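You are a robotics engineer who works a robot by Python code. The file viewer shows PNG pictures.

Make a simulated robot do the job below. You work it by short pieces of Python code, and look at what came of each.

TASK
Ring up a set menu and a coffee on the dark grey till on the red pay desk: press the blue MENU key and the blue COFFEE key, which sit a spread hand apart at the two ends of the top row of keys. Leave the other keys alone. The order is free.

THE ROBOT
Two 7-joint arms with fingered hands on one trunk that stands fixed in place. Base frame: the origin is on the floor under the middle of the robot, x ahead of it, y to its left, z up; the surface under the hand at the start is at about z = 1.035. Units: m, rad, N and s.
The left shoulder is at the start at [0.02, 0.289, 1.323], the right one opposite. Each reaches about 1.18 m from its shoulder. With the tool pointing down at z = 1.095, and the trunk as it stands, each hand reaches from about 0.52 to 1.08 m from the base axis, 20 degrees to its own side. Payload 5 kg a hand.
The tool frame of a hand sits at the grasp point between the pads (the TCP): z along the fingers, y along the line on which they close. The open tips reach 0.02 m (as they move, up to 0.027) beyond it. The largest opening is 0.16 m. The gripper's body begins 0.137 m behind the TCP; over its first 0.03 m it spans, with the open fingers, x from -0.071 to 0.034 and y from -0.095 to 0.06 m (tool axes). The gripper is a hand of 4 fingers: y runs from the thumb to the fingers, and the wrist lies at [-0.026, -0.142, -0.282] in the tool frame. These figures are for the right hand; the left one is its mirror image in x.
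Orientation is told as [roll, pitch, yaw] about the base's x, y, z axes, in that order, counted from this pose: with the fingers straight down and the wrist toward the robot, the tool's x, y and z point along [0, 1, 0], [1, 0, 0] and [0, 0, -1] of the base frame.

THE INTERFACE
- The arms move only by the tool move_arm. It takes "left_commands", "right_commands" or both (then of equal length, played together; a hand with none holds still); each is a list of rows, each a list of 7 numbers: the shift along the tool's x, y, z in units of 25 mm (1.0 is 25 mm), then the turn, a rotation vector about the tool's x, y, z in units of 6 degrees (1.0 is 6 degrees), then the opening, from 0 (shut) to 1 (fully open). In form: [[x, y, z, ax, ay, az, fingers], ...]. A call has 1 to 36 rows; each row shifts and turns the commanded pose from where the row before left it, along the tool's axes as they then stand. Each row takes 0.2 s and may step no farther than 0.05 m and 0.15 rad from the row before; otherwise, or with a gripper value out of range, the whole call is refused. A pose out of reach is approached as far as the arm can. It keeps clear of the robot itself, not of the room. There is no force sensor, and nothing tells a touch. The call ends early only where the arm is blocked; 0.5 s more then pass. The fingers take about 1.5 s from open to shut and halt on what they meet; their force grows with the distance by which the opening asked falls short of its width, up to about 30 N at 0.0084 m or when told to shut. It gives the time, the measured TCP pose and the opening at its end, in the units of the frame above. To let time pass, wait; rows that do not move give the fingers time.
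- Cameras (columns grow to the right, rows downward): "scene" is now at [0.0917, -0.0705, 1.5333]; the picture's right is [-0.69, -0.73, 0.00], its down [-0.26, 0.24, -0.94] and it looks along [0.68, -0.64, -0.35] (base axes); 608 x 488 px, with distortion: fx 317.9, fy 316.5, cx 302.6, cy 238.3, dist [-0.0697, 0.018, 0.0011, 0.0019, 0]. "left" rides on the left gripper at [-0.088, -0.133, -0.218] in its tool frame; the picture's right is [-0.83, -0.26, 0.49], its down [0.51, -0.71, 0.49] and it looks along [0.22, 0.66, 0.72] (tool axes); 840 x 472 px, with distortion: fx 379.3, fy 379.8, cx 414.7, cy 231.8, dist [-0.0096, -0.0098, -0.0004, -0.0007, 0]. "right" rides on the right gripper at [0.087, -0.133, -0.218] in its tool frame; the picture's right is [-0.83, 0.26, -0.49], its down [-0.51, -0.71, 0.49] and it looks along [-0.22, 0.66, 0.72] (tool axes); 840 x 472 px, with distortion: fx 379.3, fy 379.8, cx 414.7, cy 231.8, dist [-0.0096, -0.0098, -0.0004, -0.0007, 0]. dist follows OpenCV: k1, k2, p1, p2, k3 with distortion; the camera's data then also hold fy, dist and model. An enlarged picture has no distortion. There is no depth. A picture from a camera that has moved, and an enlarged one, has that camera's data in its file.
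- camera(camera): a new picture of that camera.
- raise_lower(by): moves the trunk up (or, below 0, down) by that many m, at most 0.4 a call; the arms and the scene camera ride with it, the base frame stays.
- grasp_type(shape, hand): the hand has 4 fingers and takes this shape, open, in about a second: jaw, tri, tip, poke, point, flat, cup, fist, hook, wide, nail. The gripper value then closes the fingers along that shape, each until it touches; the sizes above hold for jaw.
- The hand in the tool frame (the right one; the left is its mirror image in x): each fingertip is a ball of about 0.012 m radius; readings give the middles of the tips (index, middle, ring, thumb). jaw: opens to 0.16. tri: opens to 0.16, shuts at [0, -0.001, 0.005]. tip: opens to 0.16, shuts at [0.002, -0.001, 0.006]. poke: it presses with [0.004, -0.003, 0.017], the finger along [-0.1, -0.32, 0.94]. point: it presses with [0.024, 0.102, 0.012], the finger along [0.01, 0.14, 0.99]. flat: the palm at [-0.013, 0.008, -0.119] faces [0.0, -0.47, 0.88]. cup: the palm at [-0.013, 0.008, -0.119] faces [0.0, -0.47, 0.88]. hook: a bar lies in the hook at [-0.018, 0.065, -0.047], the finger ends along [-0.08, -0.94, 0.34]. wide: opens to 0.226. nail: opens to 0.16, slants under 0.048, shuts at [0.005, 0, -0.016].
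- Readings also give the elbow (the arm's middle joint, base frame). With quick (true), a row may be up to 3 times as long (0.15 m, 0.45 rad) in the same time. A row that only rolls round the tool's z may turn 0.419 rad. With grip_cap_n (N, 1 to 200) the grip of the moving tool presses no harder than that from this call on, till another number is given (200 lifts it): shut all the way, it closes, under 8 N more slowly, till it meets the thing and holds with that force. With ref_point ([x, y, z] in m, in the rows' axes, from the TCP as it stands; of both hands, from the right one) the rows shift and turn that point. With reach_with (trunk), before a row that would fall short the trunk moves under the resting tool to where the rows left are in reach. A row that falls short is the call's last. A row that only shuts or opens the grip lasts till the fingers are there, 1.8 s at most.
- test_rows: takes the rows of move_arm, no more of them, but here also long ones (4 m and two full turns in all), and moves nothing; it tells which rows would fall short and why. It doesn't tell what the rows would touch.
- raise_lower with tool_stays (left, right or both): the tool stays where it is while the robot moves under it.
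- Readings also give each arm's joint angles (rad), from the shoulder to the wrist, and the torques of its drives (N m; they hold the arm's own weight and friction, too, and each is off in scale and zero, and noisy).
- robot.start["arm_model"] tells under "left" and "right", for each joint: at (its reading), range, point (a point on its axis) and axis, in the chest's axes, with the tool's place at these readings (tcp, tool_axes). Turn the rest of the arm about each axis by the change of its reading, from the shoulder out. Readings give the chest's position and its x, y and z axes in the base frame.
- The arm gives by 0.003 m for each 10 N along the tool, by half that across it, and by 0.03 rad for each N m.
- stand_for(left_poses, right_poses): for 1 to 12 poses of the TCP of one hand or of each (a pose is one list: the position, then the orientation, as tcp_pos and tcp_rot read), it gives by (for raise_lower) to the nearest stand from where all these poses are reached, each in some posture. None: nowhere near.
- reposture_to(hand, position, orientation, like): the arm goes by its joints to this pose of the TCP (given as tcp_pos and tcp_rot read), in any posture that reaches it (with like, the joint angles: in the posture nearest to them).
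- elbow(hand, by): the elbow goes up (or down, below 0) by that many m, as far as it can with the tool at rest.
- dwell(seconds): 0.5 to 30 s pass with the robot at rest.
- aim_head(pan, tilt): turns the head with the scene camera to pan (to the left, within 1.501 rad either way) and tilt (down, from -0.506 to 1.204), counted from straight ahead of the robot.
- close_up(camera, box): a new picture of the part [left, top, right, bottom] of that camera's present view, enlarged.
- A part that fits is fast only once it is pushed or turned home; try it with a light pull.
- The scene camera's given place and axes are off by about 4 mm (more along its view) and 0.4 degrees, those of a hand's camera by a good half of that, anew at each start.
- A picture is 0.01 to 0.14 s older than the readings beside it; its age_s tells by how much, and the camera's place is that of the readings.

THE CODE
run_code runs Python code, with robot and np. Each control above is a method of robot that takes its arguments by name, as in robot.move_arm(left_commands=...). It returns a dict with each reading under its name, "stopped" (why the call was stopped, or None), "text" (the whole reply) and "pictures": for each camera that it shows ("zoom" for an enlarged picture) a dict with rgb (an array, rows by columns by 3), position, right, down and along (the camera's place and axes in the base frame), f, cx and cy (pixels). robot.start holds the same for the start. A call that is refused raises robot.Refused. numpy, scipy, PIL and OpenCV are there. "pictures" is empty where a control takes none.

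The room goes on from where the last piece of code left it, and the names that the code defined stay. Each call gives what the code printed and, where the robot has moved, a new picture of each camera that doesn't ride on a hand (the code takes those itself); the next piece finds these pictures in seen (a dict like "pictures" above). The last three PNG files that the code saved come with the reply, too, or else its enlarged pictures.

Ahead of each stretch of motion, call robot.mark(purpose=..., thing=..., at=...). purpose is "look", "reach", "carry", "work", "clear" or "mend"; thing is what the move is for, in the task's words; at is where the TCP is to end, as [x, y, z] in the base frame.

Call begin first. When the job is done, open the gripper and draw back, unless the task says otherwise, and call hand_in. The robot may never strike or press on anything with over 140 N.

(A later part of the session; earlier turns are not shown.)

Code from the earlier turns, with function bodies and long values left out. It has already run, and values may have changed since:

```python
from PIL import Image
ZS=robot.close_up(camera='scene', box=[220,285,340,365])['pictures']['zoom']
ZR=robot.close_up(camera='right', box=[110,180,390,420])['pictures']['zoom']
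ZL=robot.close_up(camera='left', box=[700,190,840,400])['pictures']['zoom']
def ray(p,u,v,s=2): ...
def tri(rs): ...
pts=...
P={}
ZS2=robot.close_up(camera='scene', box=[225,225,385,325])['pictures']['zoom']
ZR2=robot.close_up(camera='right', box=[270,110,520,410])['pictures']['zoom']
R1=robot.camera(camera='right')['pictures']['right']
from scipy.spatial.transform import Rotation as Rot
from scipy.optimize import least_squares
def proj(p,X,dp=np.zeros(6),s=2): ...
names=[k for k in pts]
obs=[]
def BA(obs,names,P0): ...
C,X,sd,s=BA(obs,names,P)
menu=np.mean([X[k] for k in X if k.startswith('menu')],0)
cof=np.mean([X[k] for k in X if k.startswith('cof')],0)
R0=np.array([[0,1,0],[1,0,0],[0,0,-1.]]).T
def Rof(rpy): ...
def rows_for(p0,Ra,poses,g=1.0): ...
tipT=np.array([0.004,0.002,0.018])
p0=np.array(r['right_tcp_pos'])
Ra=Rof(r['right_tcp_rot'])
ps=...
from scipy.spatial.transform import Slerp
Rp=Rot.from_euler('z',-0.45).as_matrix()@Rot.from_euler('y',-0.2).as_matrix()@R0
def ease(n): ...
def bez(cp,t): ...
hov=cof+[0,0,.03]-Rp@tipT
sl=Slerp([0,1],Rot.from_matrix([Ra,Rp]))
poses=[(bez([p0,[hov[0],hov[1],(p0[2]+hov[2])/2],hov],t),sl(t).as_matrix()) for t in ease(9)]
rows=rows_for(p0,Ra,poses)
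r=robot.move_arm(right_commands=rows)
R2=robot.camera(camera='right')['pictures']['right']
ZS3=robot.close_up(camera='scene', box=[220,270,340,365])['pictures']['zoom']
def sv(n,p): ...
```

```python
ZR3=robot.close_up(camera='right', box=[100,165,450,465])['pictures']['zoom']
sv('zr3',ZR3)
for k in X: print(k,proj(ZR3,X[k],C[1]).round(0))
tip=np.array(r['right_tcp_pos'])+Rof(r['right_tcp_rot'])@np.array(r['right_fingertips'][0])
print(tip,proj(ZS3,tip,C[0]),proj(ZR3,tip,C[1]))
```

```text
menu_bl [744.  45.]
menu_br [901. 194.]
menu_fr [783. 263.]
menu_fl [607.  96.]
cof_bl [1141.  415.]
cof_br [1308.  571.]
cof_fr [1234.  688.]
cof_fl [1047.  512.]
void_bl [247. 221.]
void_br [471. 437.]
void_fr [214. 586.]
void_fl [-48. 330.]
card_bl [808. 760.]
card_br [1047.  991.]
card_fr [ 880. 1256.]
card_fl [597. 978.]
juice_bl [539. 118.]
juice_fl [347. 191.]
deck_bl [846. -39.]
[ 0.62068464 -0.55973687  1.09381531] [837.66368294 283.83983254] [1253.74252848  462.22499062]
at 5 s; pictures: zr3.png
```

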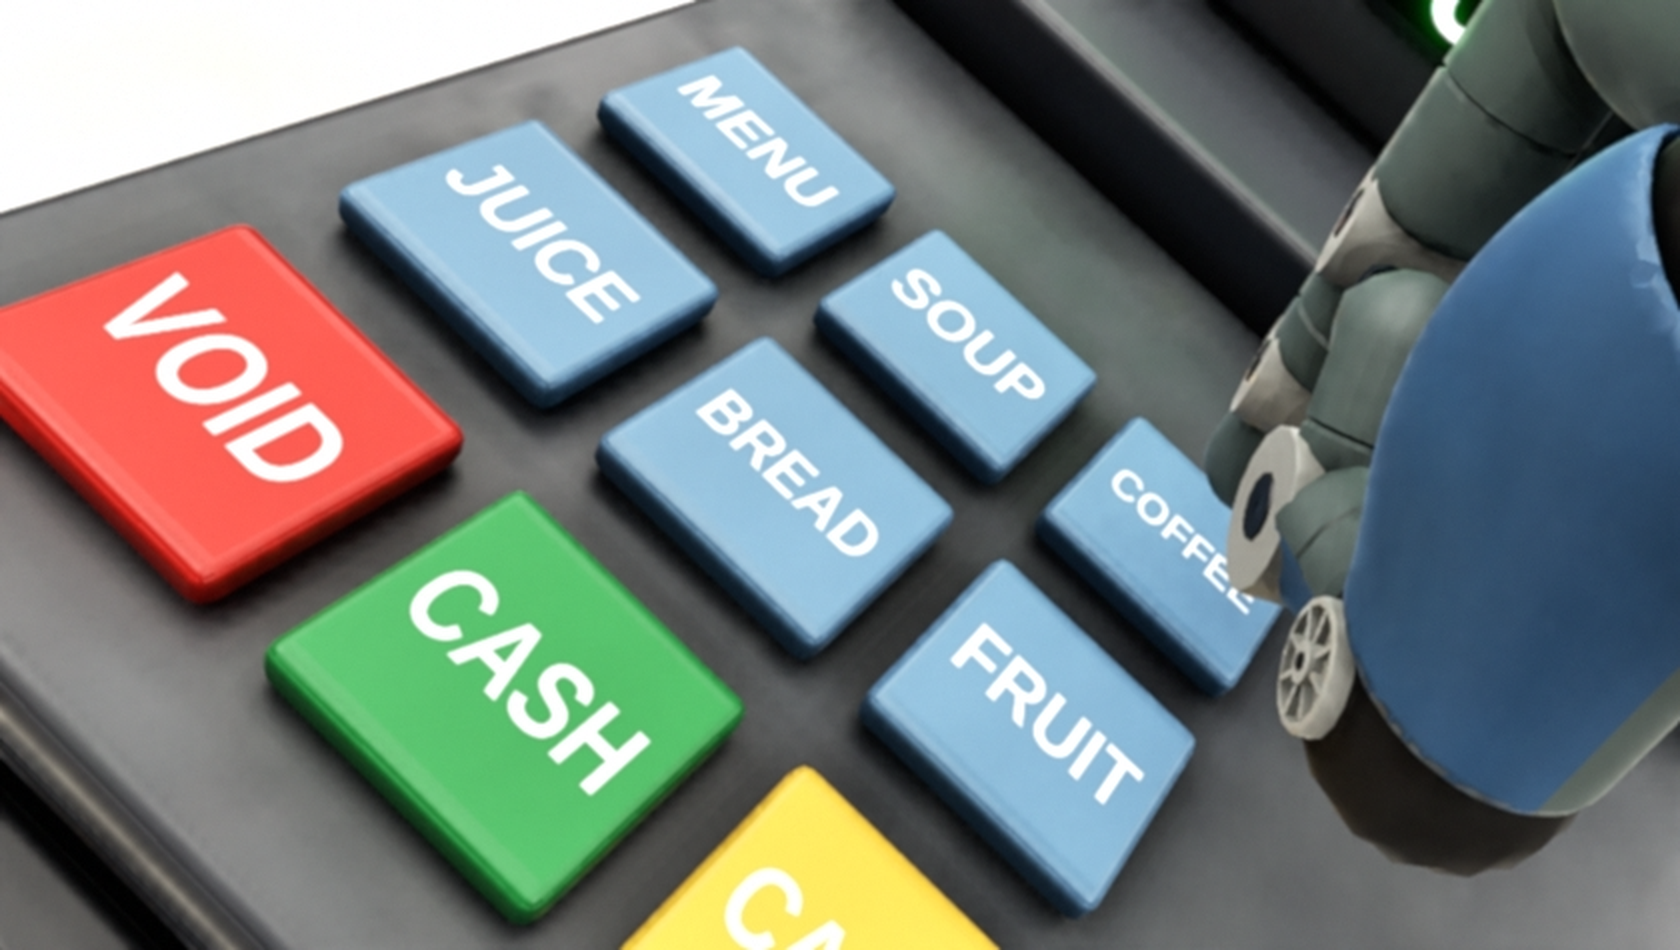

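```python
o3={'menu_bl':(738,45),'menu_br':(896,190),'menu_fr':(775,257),'menu_fl':(602,100),'cof_bl':(1138,416),'cof_fr':(1225,684),'cof_fl':(1039,515),'void_bl':(243,222),'void_br':(463,436),'void_fr':(205,582),'card_bl':(805,763),'juice_bl':(537,119),'juice_fl':(343,194)}
obs2=obs+[(k,1,ZR3,np.array(v,float)) for k,v in o3.items()]
C,X,sd,s=BA(obs2,names,X)
menu=np.mean([X[k] for k in X if k.startswith('menu')],0);cof=np.mean([X[k] for k in X if k.startswith('cof')],0)
print(C.round(4),s.cost,sd[0],sd[4]);print(menu,cof,X['deck_bl'])
print(tip-cof)
```

```text
[[-0.0015  0.0012 -0.0082 -0.0027 -0.0065  0.0019]
 [ 0.0003 -0.0008  0.003   0.0007  0.0002  0.0012]
 [ 0.0009 -0.0008 -0.0013  0.0002  0.0012 -0.0014]] 14.306610160007528 [0.00161492 0.00163284 0.00253604] [0.00151637 0.00182949 0.00253275]
[ 0.73027243 -0.46147428  1.048146  ] [ 0.62520224 -0.56726342  1.04728071] [ 0.83737517 -0.4870386   1.03312528]
[-0.0045176   0.00752655  0.0465346 ]
at 5 s; pictures: none, as the robot has not moved
```

```python
pm=np.array(r['right_tcp_pos']);Rm=Rof(r['right_tcp_rot'])
off=tip-pm-[0,0,0.012]   # TCP -> lowest point of fingertip
goal=cof-[0,0,0.007]-off
d=goal-pm;print(d)
poses=[(pm+np.array([d[0]*a,d[1]*a,d[2]*b]),Rm) for a,b in ((.4,.22),(.85,.52),(1,.75),(1,.9),(1,1))]
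robot.mark(purpose='work',thing='blue COFFEE key',at=goal.round(4).tolist())
tq0=r['right_joint torques']
r=robot.move_arm(right_commands=rows_for(pm,Rm,poses))
print(r['text']);print(goal)
R3=robot.camera(camera='right')['pictures']['right']
Image.fromarray(R3['rgb']).save('r3.png')
ZS4=robot.close_up(camera='scene', box=[220,235,360,355])['pictures']['zoom'];sv('zs4',ZS4)
```

```text
[ 0.0045176  -0.00752655 -0.0415346 ]
t: 6.1
left_tcp_pos: [0.7425, -0.0958, 1.3084]
left_tcp_rot: [0.002, 0.001, 0.002]
left_gripper_width: 0.1596
left_shape: jaw
left_fingertips: [[-0.0105, 0.0917, 0.005], [0.0196, 0.0919, 0.0059], [0.0477, 0.0935, 0.0007], [-0.0002, -0.0928, 0.0031]]
left_joint angles: [2.29, 0.059, 1.161, 1.316, 1.749, 1.197, -1.932]
left_joint torques: [45.59, 7.98, 18.38, -14.21, -1.89, -1.88, 0.01]
left_elbow: [0.3668, 0.2818, 1.6073]
right_tcp_pos: [0.6213, -0.5731, 1.0593]
right_tcp_rot: [0.007, -0.206, -0.452]
right_gripper_width: 0.0
right_shape: poke
right_fingertips: [[0.0052, 0.0009, 0.0048], [-0.0169, -0.0055, -0.0739], [-0.0445, -0.0107, -0.0859], [0.0103, -0.0055, -0.0638]]
right_joint angles: [2.321, -0.194, -0.764, 2.185, -0.679, 0.724, 1.052]
right_joint torques: [25.52, -4.77, -12.27, -4.47, 3.18, 2.24, -0.27]
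right_elbow: [0.3605, -0.2259, 1.6071]
right joints allow a turn about the tool's z of: [3.665, -4.538]
trunk travel left (down, up): [-0.325, 0.365]
chest position: [0.0094, -0.0029, 1.3217]
chest axes: [[1.0, 0.0, -0.0074], [0.0, 1.0, 0.002], [0.0074, -0.002, 1.0]]
head pan, tilt: [-0.756, 0.347]
[ 0.6207176  -0.57212655  1.0575654 ]
at 6 s; pictures: scene, r3.png, zs4.png
```

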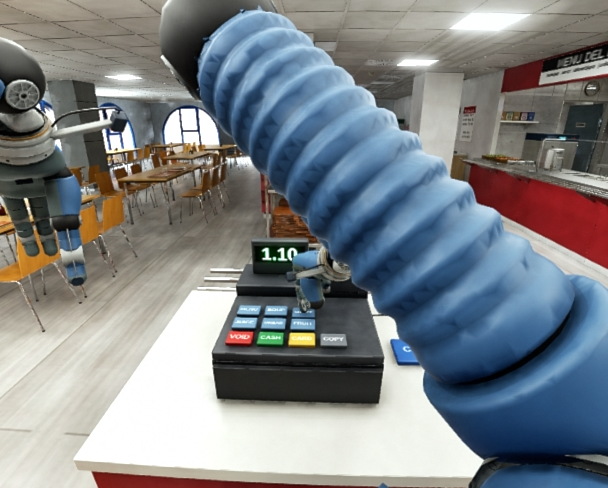

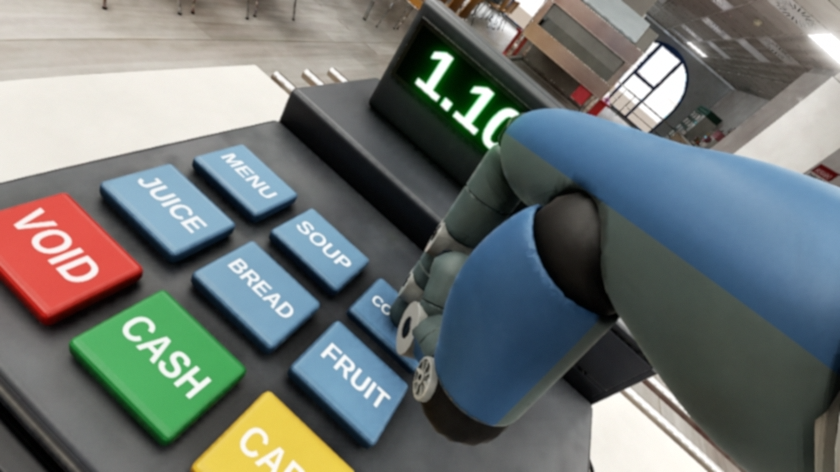

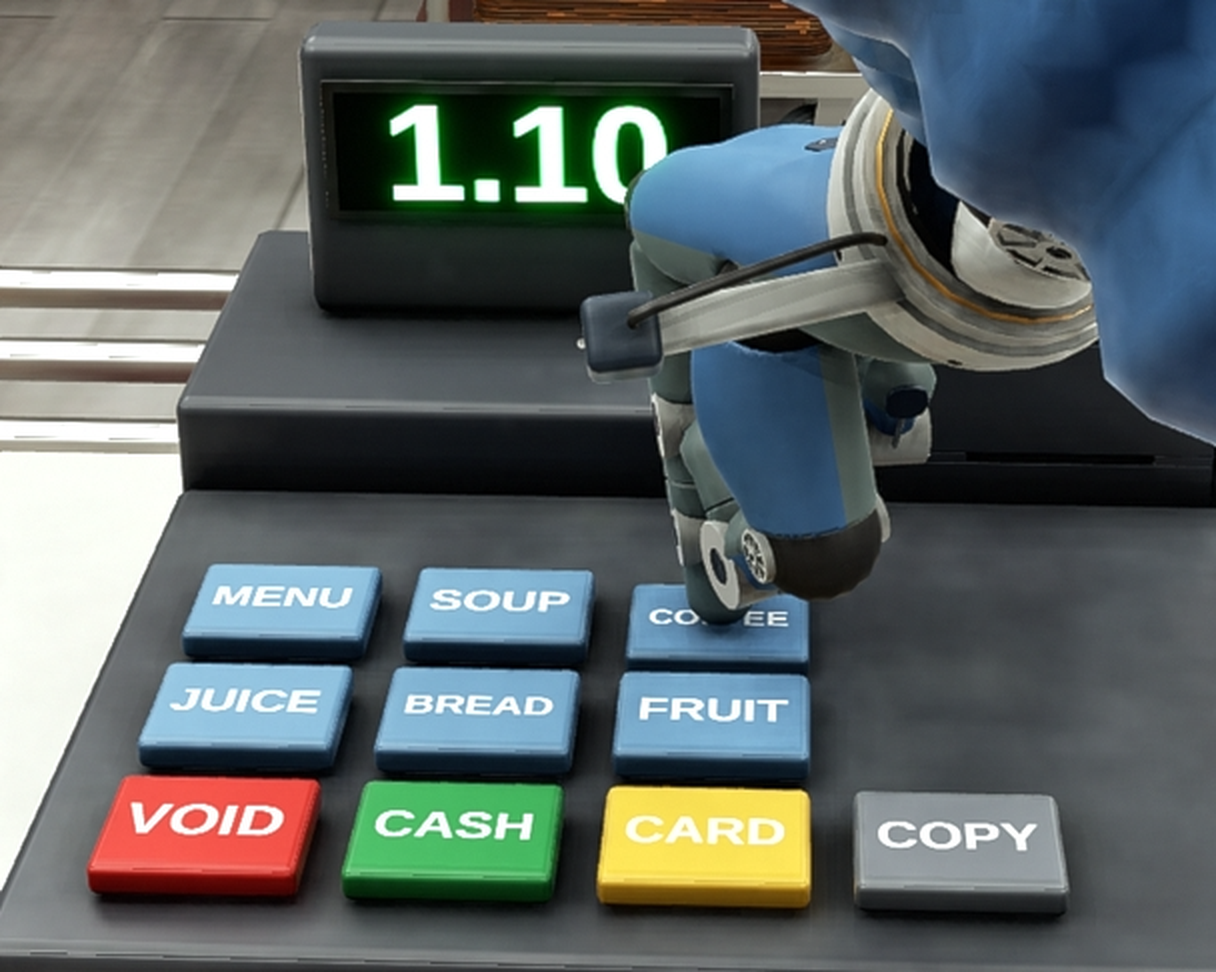

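```python
g1=goal.copy(); g2=g1+(menu-cof); g2[2]=g1[2]
D=g2-g1
up=np.array([0,0,1.])
arc=[(0,.010),(.02,.027),(.14,.042),(.36,.049),(.62,.049),(.84,.043),(.97,.033),(1,.022)]
poses=[(g1+D*a+up*h,Rm) for a,h in arc]+[(g2+up*h,Rm) for h in (.011,.004,0)]
rows=rows_for(g1,Rm,poses)
robot.mark(purpose='reach',thing='blue MENU key',at=poses[7][0].round(4).tolist())
r=robot.move_arm(right_commands=rows[:8])
pm2=np.array(r['right_tcp_pos'])
print(pm2,poses[7][0],r['stopped'],r['right_fingertips'][0])
if r['stopped'] is None and np.linalg.norm(pm2-poses[7][0])<0.008:
    robot.mark(purpose='work',thing='blue MENU key',at=g2.round(4).tolist())
    r=robot.move_arm(right_commands=rows[8:])
print(r['text']);print(g2)
R4=robot.camera(camera='right')['pictures']['right']
Image.fromarray(R4['rgb']).save('r4.png')
ZS5=robot.close_up(camera='scene', box=[200,235,340,355])['pictures']['zoom'];sv('zs5',ZS5)
```

```text
[ 0.7268 -0.4664  1.0762] [ 0.72578779 -0.46633741  1.0795654 ] None [0.0052, 0.0009, 0.0048]
t: 9.1
left_tcp_pos: [0.7424, -0.0941, 1.3078]
left_tcp_rot: [0.002, -0.001, 0.002]
left_gripper_width: 0.1596
left_shape: jaw
left_fingertips: [[-0.0105, 0.0917, 0.005], [0.0196, 0.0919, 0.0059], [0.0477, 0.0935, 0.0007], [-0.0002, -0.0928, 0.0031]]
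left_joint angles: [2.29, 0.059, 1.161, 1.318, 1.747, 1.197, -1.929]
left_joint torques: [45.5, 8.51, 18.28, -13.86, -1.86, -1.95, 0.14]
left_elbow: [0.3653, 0.2839, 1.6087]
right_tcp_pos: [0.7267, -0.4678, 1.0576]
right_tcp_rot: [0.007, -0.207, -0.454]
right_gripper_width: 0.0
right_shape: poke
right_fingertips: [[0.0052, 0.0009, 0.0048], [-0.0169, -0.0055, -0.0739], [-0.0445, -0.0107, -0.0859], [0.0103, -0.0055, -0.0638]]
right_joint angles: [2.368, -0.269, -0.497, 2.012, -0.454, 0.401, 0.979]
right_joint torques: [27.9, -2.12, -11.53, -5.14, 1.92, 2.56, -0.2]
right_elbow: [0.3433, -0.1851, 1.6106]
right joints allow a turn about the tool's z of: [0.349, -4.363]
trunk travel left (down, up): [-0.325, 0.365]
chest position: [0.0098, -0.0027, 1.3226]
chest axes: [[1.0, 0.0, -0.0076], [0.0, 1.0, 0.0016], [0.0076, -0.0016, 1.0]]
head pan, tilt: [-0.756, 0.347]
[ 0.72578779 -0.46633741  1.0575654 ]
at 9 s; pictures: scene, r4.png, zs5.png
```

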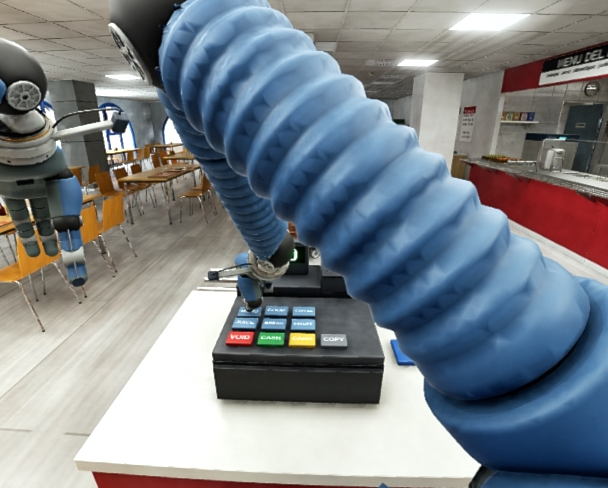

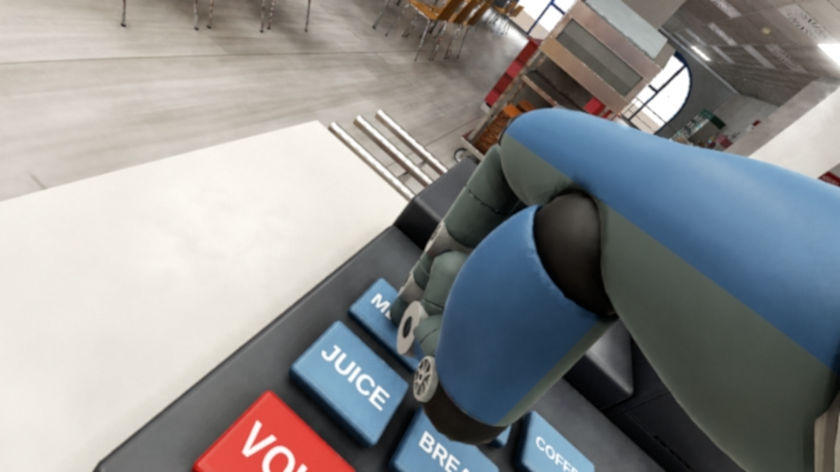

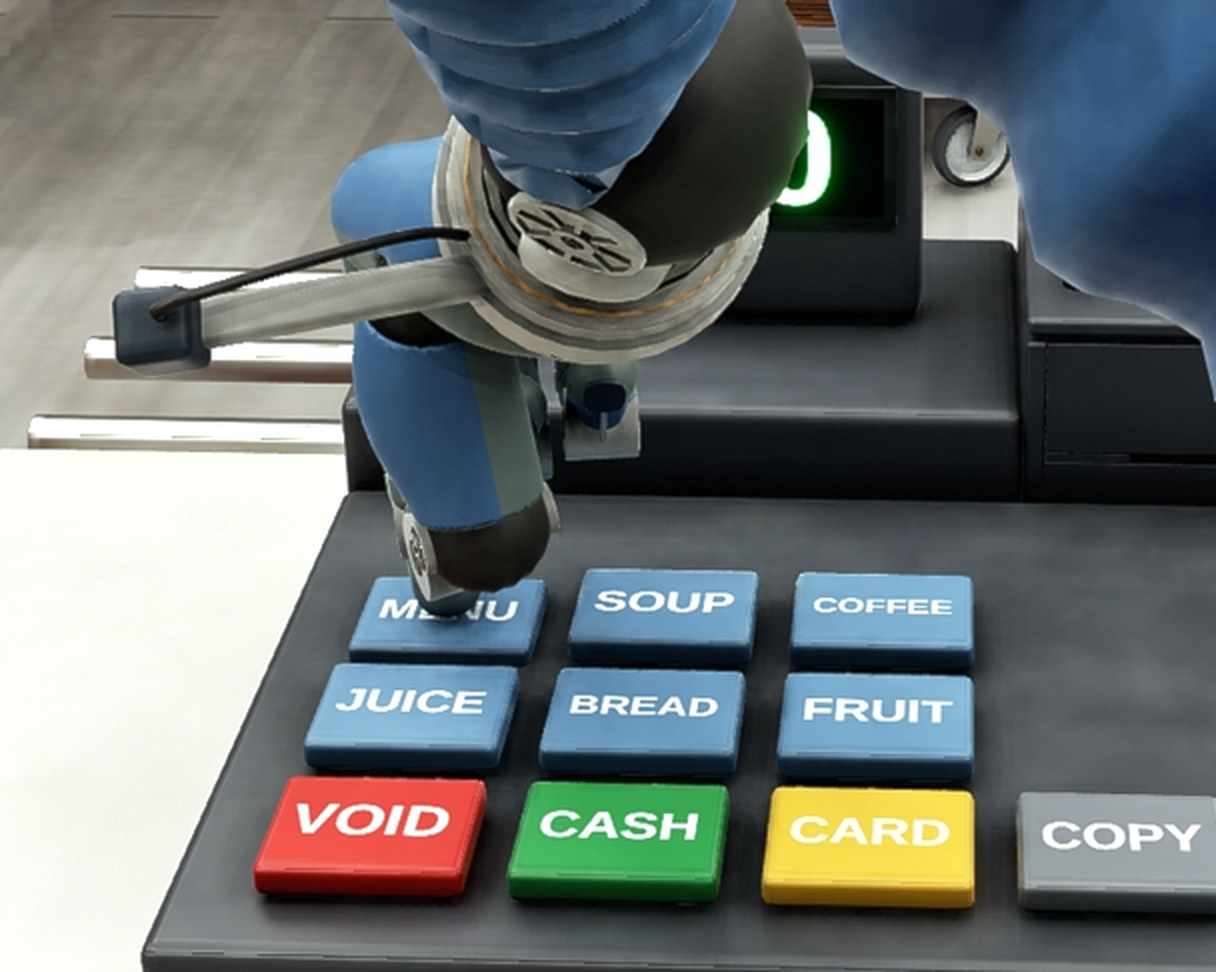

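```python
end=np.array([0.62,-0.52,1.30])
poses=[(bez([g2,g2+[0,0,0.15],end],t),Rm) for t in ease(10)]
rows=rows_for(g2,Rm,poses)
print(np.round(np.linalg.norm(np.array(rows)[:,:3],axis=1)*0.025,3))
t=robot.test_rows(right_commands=rows);print(t['text'])
robot.mark(purpose='clear',thing='blue MENU key',at=end.tolist())
r=robot.move_arm(right_commands=rows)
print(r['text'])
R5=robot.camera(camera='right')['pictures']['right']
Image.fromarray(R5['rgb']).save('r5.png')
ZS6=robot.close_up(camera='scene', box=[200,225,400,410])['pictures']['zoom'];sv('zs6',ZS6)
```

```text
[0.008 0.022 0.032 0.037 0.04  0.04  0.038 0.032 0.022 0.008]
every row is in reach
right fingertips at the last pose, as now bent (base frame): [[0.625, -0.516, 1.294], [0.595, -0.525, 1.37], [0.576, -0.548, 1.381], [0.608, -0.502, 1.36]]
t: 13.8
left_tcp_pos: [0.7428, -0.095, 1.3069]
left_tcp_rot: [0.002, 0.001, 0.002]
left_gripper_width: 0.1596
left_shape: jaw
left_fingertips: [[-0.0105, 0.0917, 0.005], [0.0196, 0.0919, 0.0059], [0.0477, 0.0935, 0.0007], [-0.0002, -0.0928, 0.0031]]
left_joint angles: [2.288, 0.058, 1.159, 1.312, 1.749, 1.197, -1.934]
left_joint torques: [47.05, 8.72, 19.48, -13.02, -1.97, -1.83, 0.13]
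left_elbow: [0.367, 0.2842, 1.609]
right_tcp_pos: [0.6203, -0.519, 1.298]
right_tcp_rot: [0.006, -0.202, -0.45]
right_gripper_width: 0.0
right_shape: poke
right_fingertips: [[0.0052, 0.0009, 0.0048], [-0.0169, -0.0055, -0.0739], [-0.0445, -0.0107, -0.0859], [0.0111, -0.0051, -0.0655]]
right_joint angles: [2.981, -0.103, -0.501, 2.096, 1.023, -0.164, -0.908]
right_joint torques: [19.12, -8.4, -6.23, -12.47, 1.39, 3.23, -0.16]
right_elbow: [0.1226, -0.2609, 1.7585]
right joints allow a turn about the tool's z of: [0.349, 0.0]
trunk travel left (down, up): [-0.325, 0.365]
chest position: [0.0081, -0.003, 1.3223]
chest axes: [[1.0, 0.0, -0.0071], [0.0, 1.0, 0.0023], [0.0071, -0.0023, 1.0]]
head pan, tilt: [-0.756, 0.347]
at 14 s; pictures: scene, r5.png, zs6.png
```

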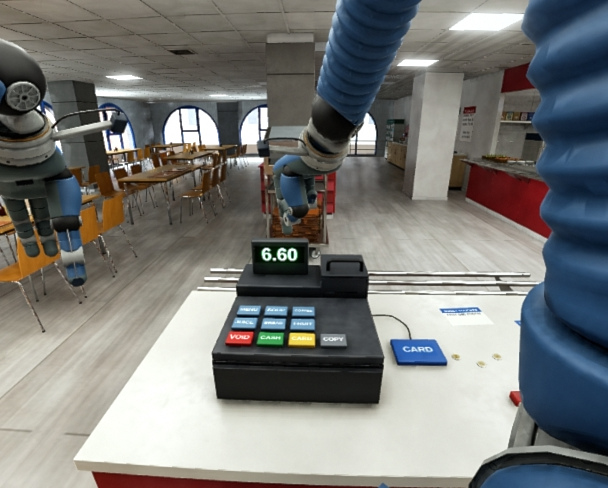

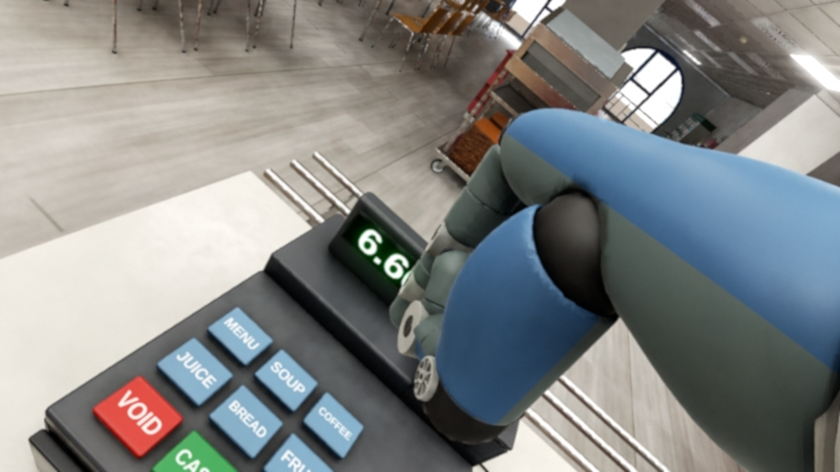

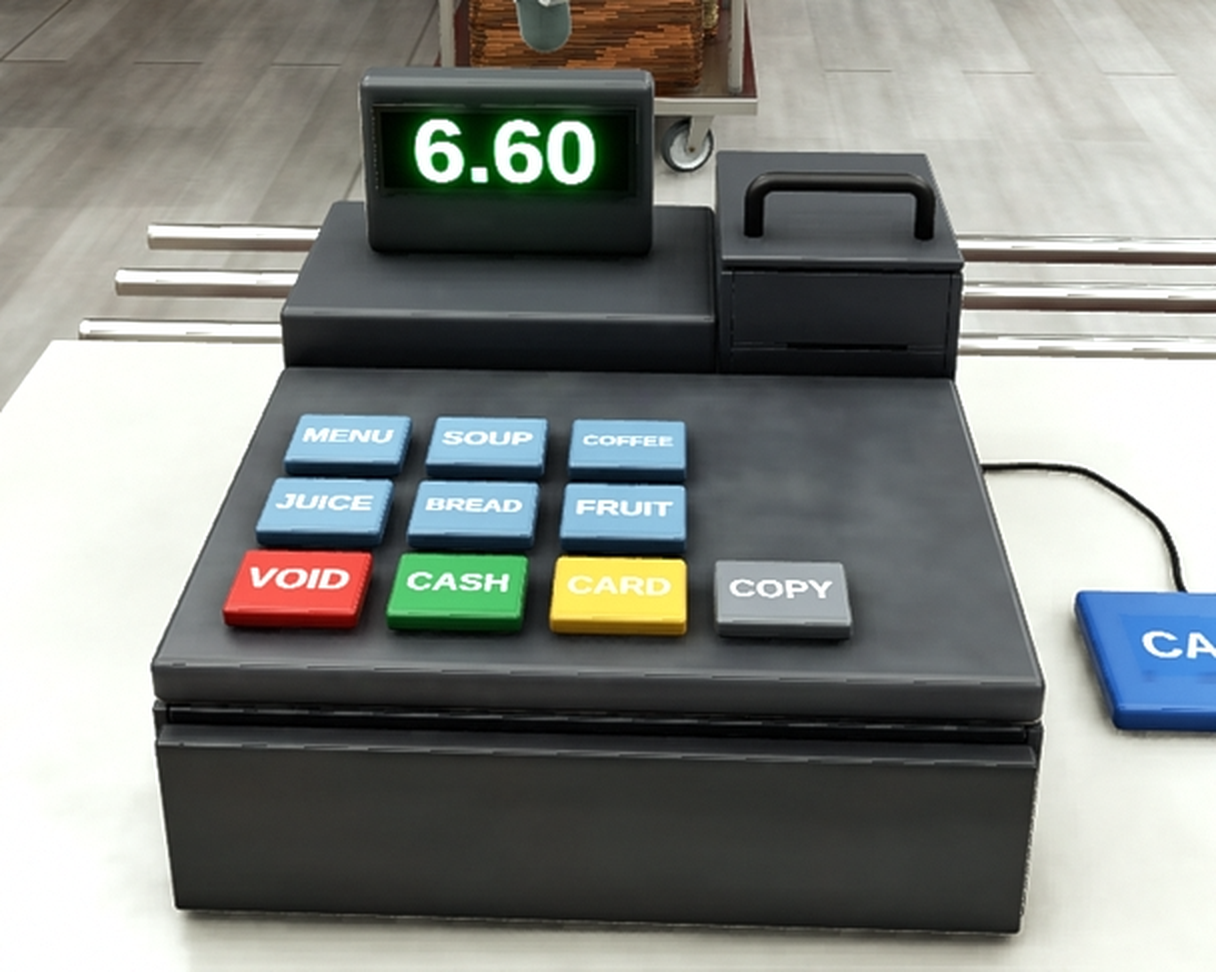

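```python
robot.mark(purpose='clear',thing='till',at=end.tolist())
r=robot.grasp_type(shape='jaw',hand='right')
print(r['right_gripper_width'],r['right_tcp_pos'],r['stopped'])
Z7=robot.close_up(camera='scene', box=[425,290,510,345])['pictures']['zoom'];sv('z7',Z7)
```

```text
0.1495 [0.6203, -0.5192, 1.2982] None
at 15 s; pictures: scene, z7.png
```

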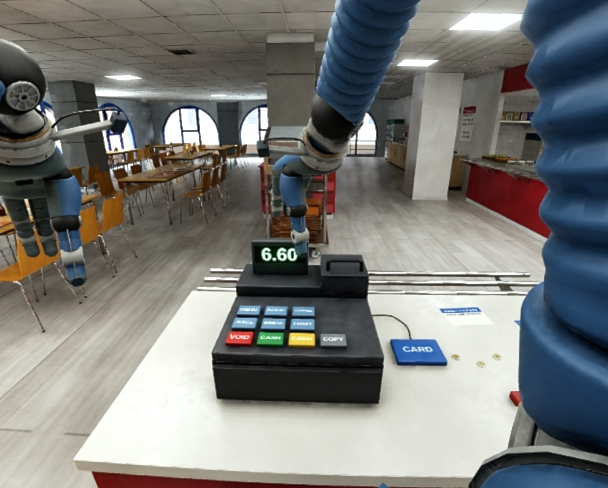

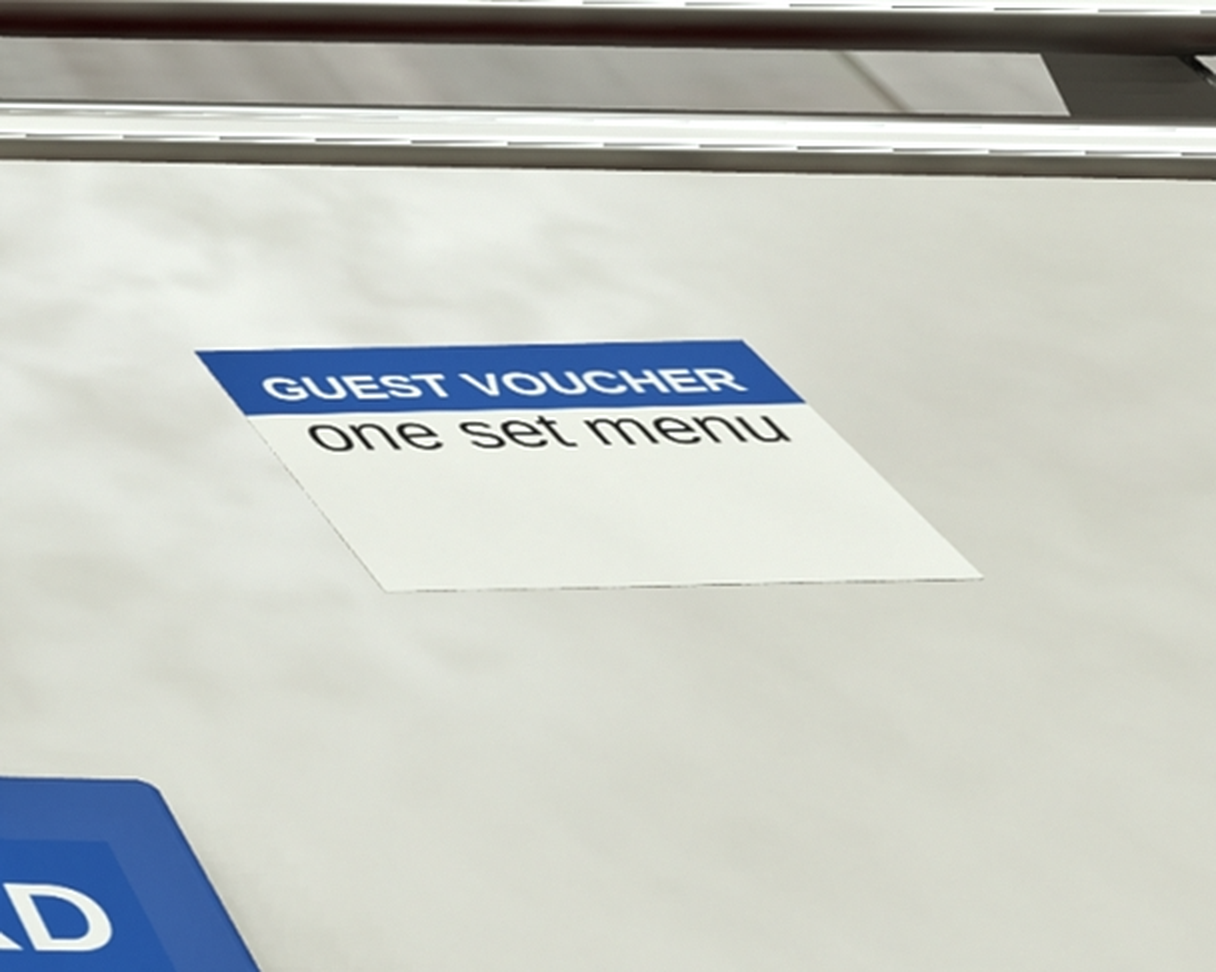

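Request:
hand_in()

```text
Handed in.
```

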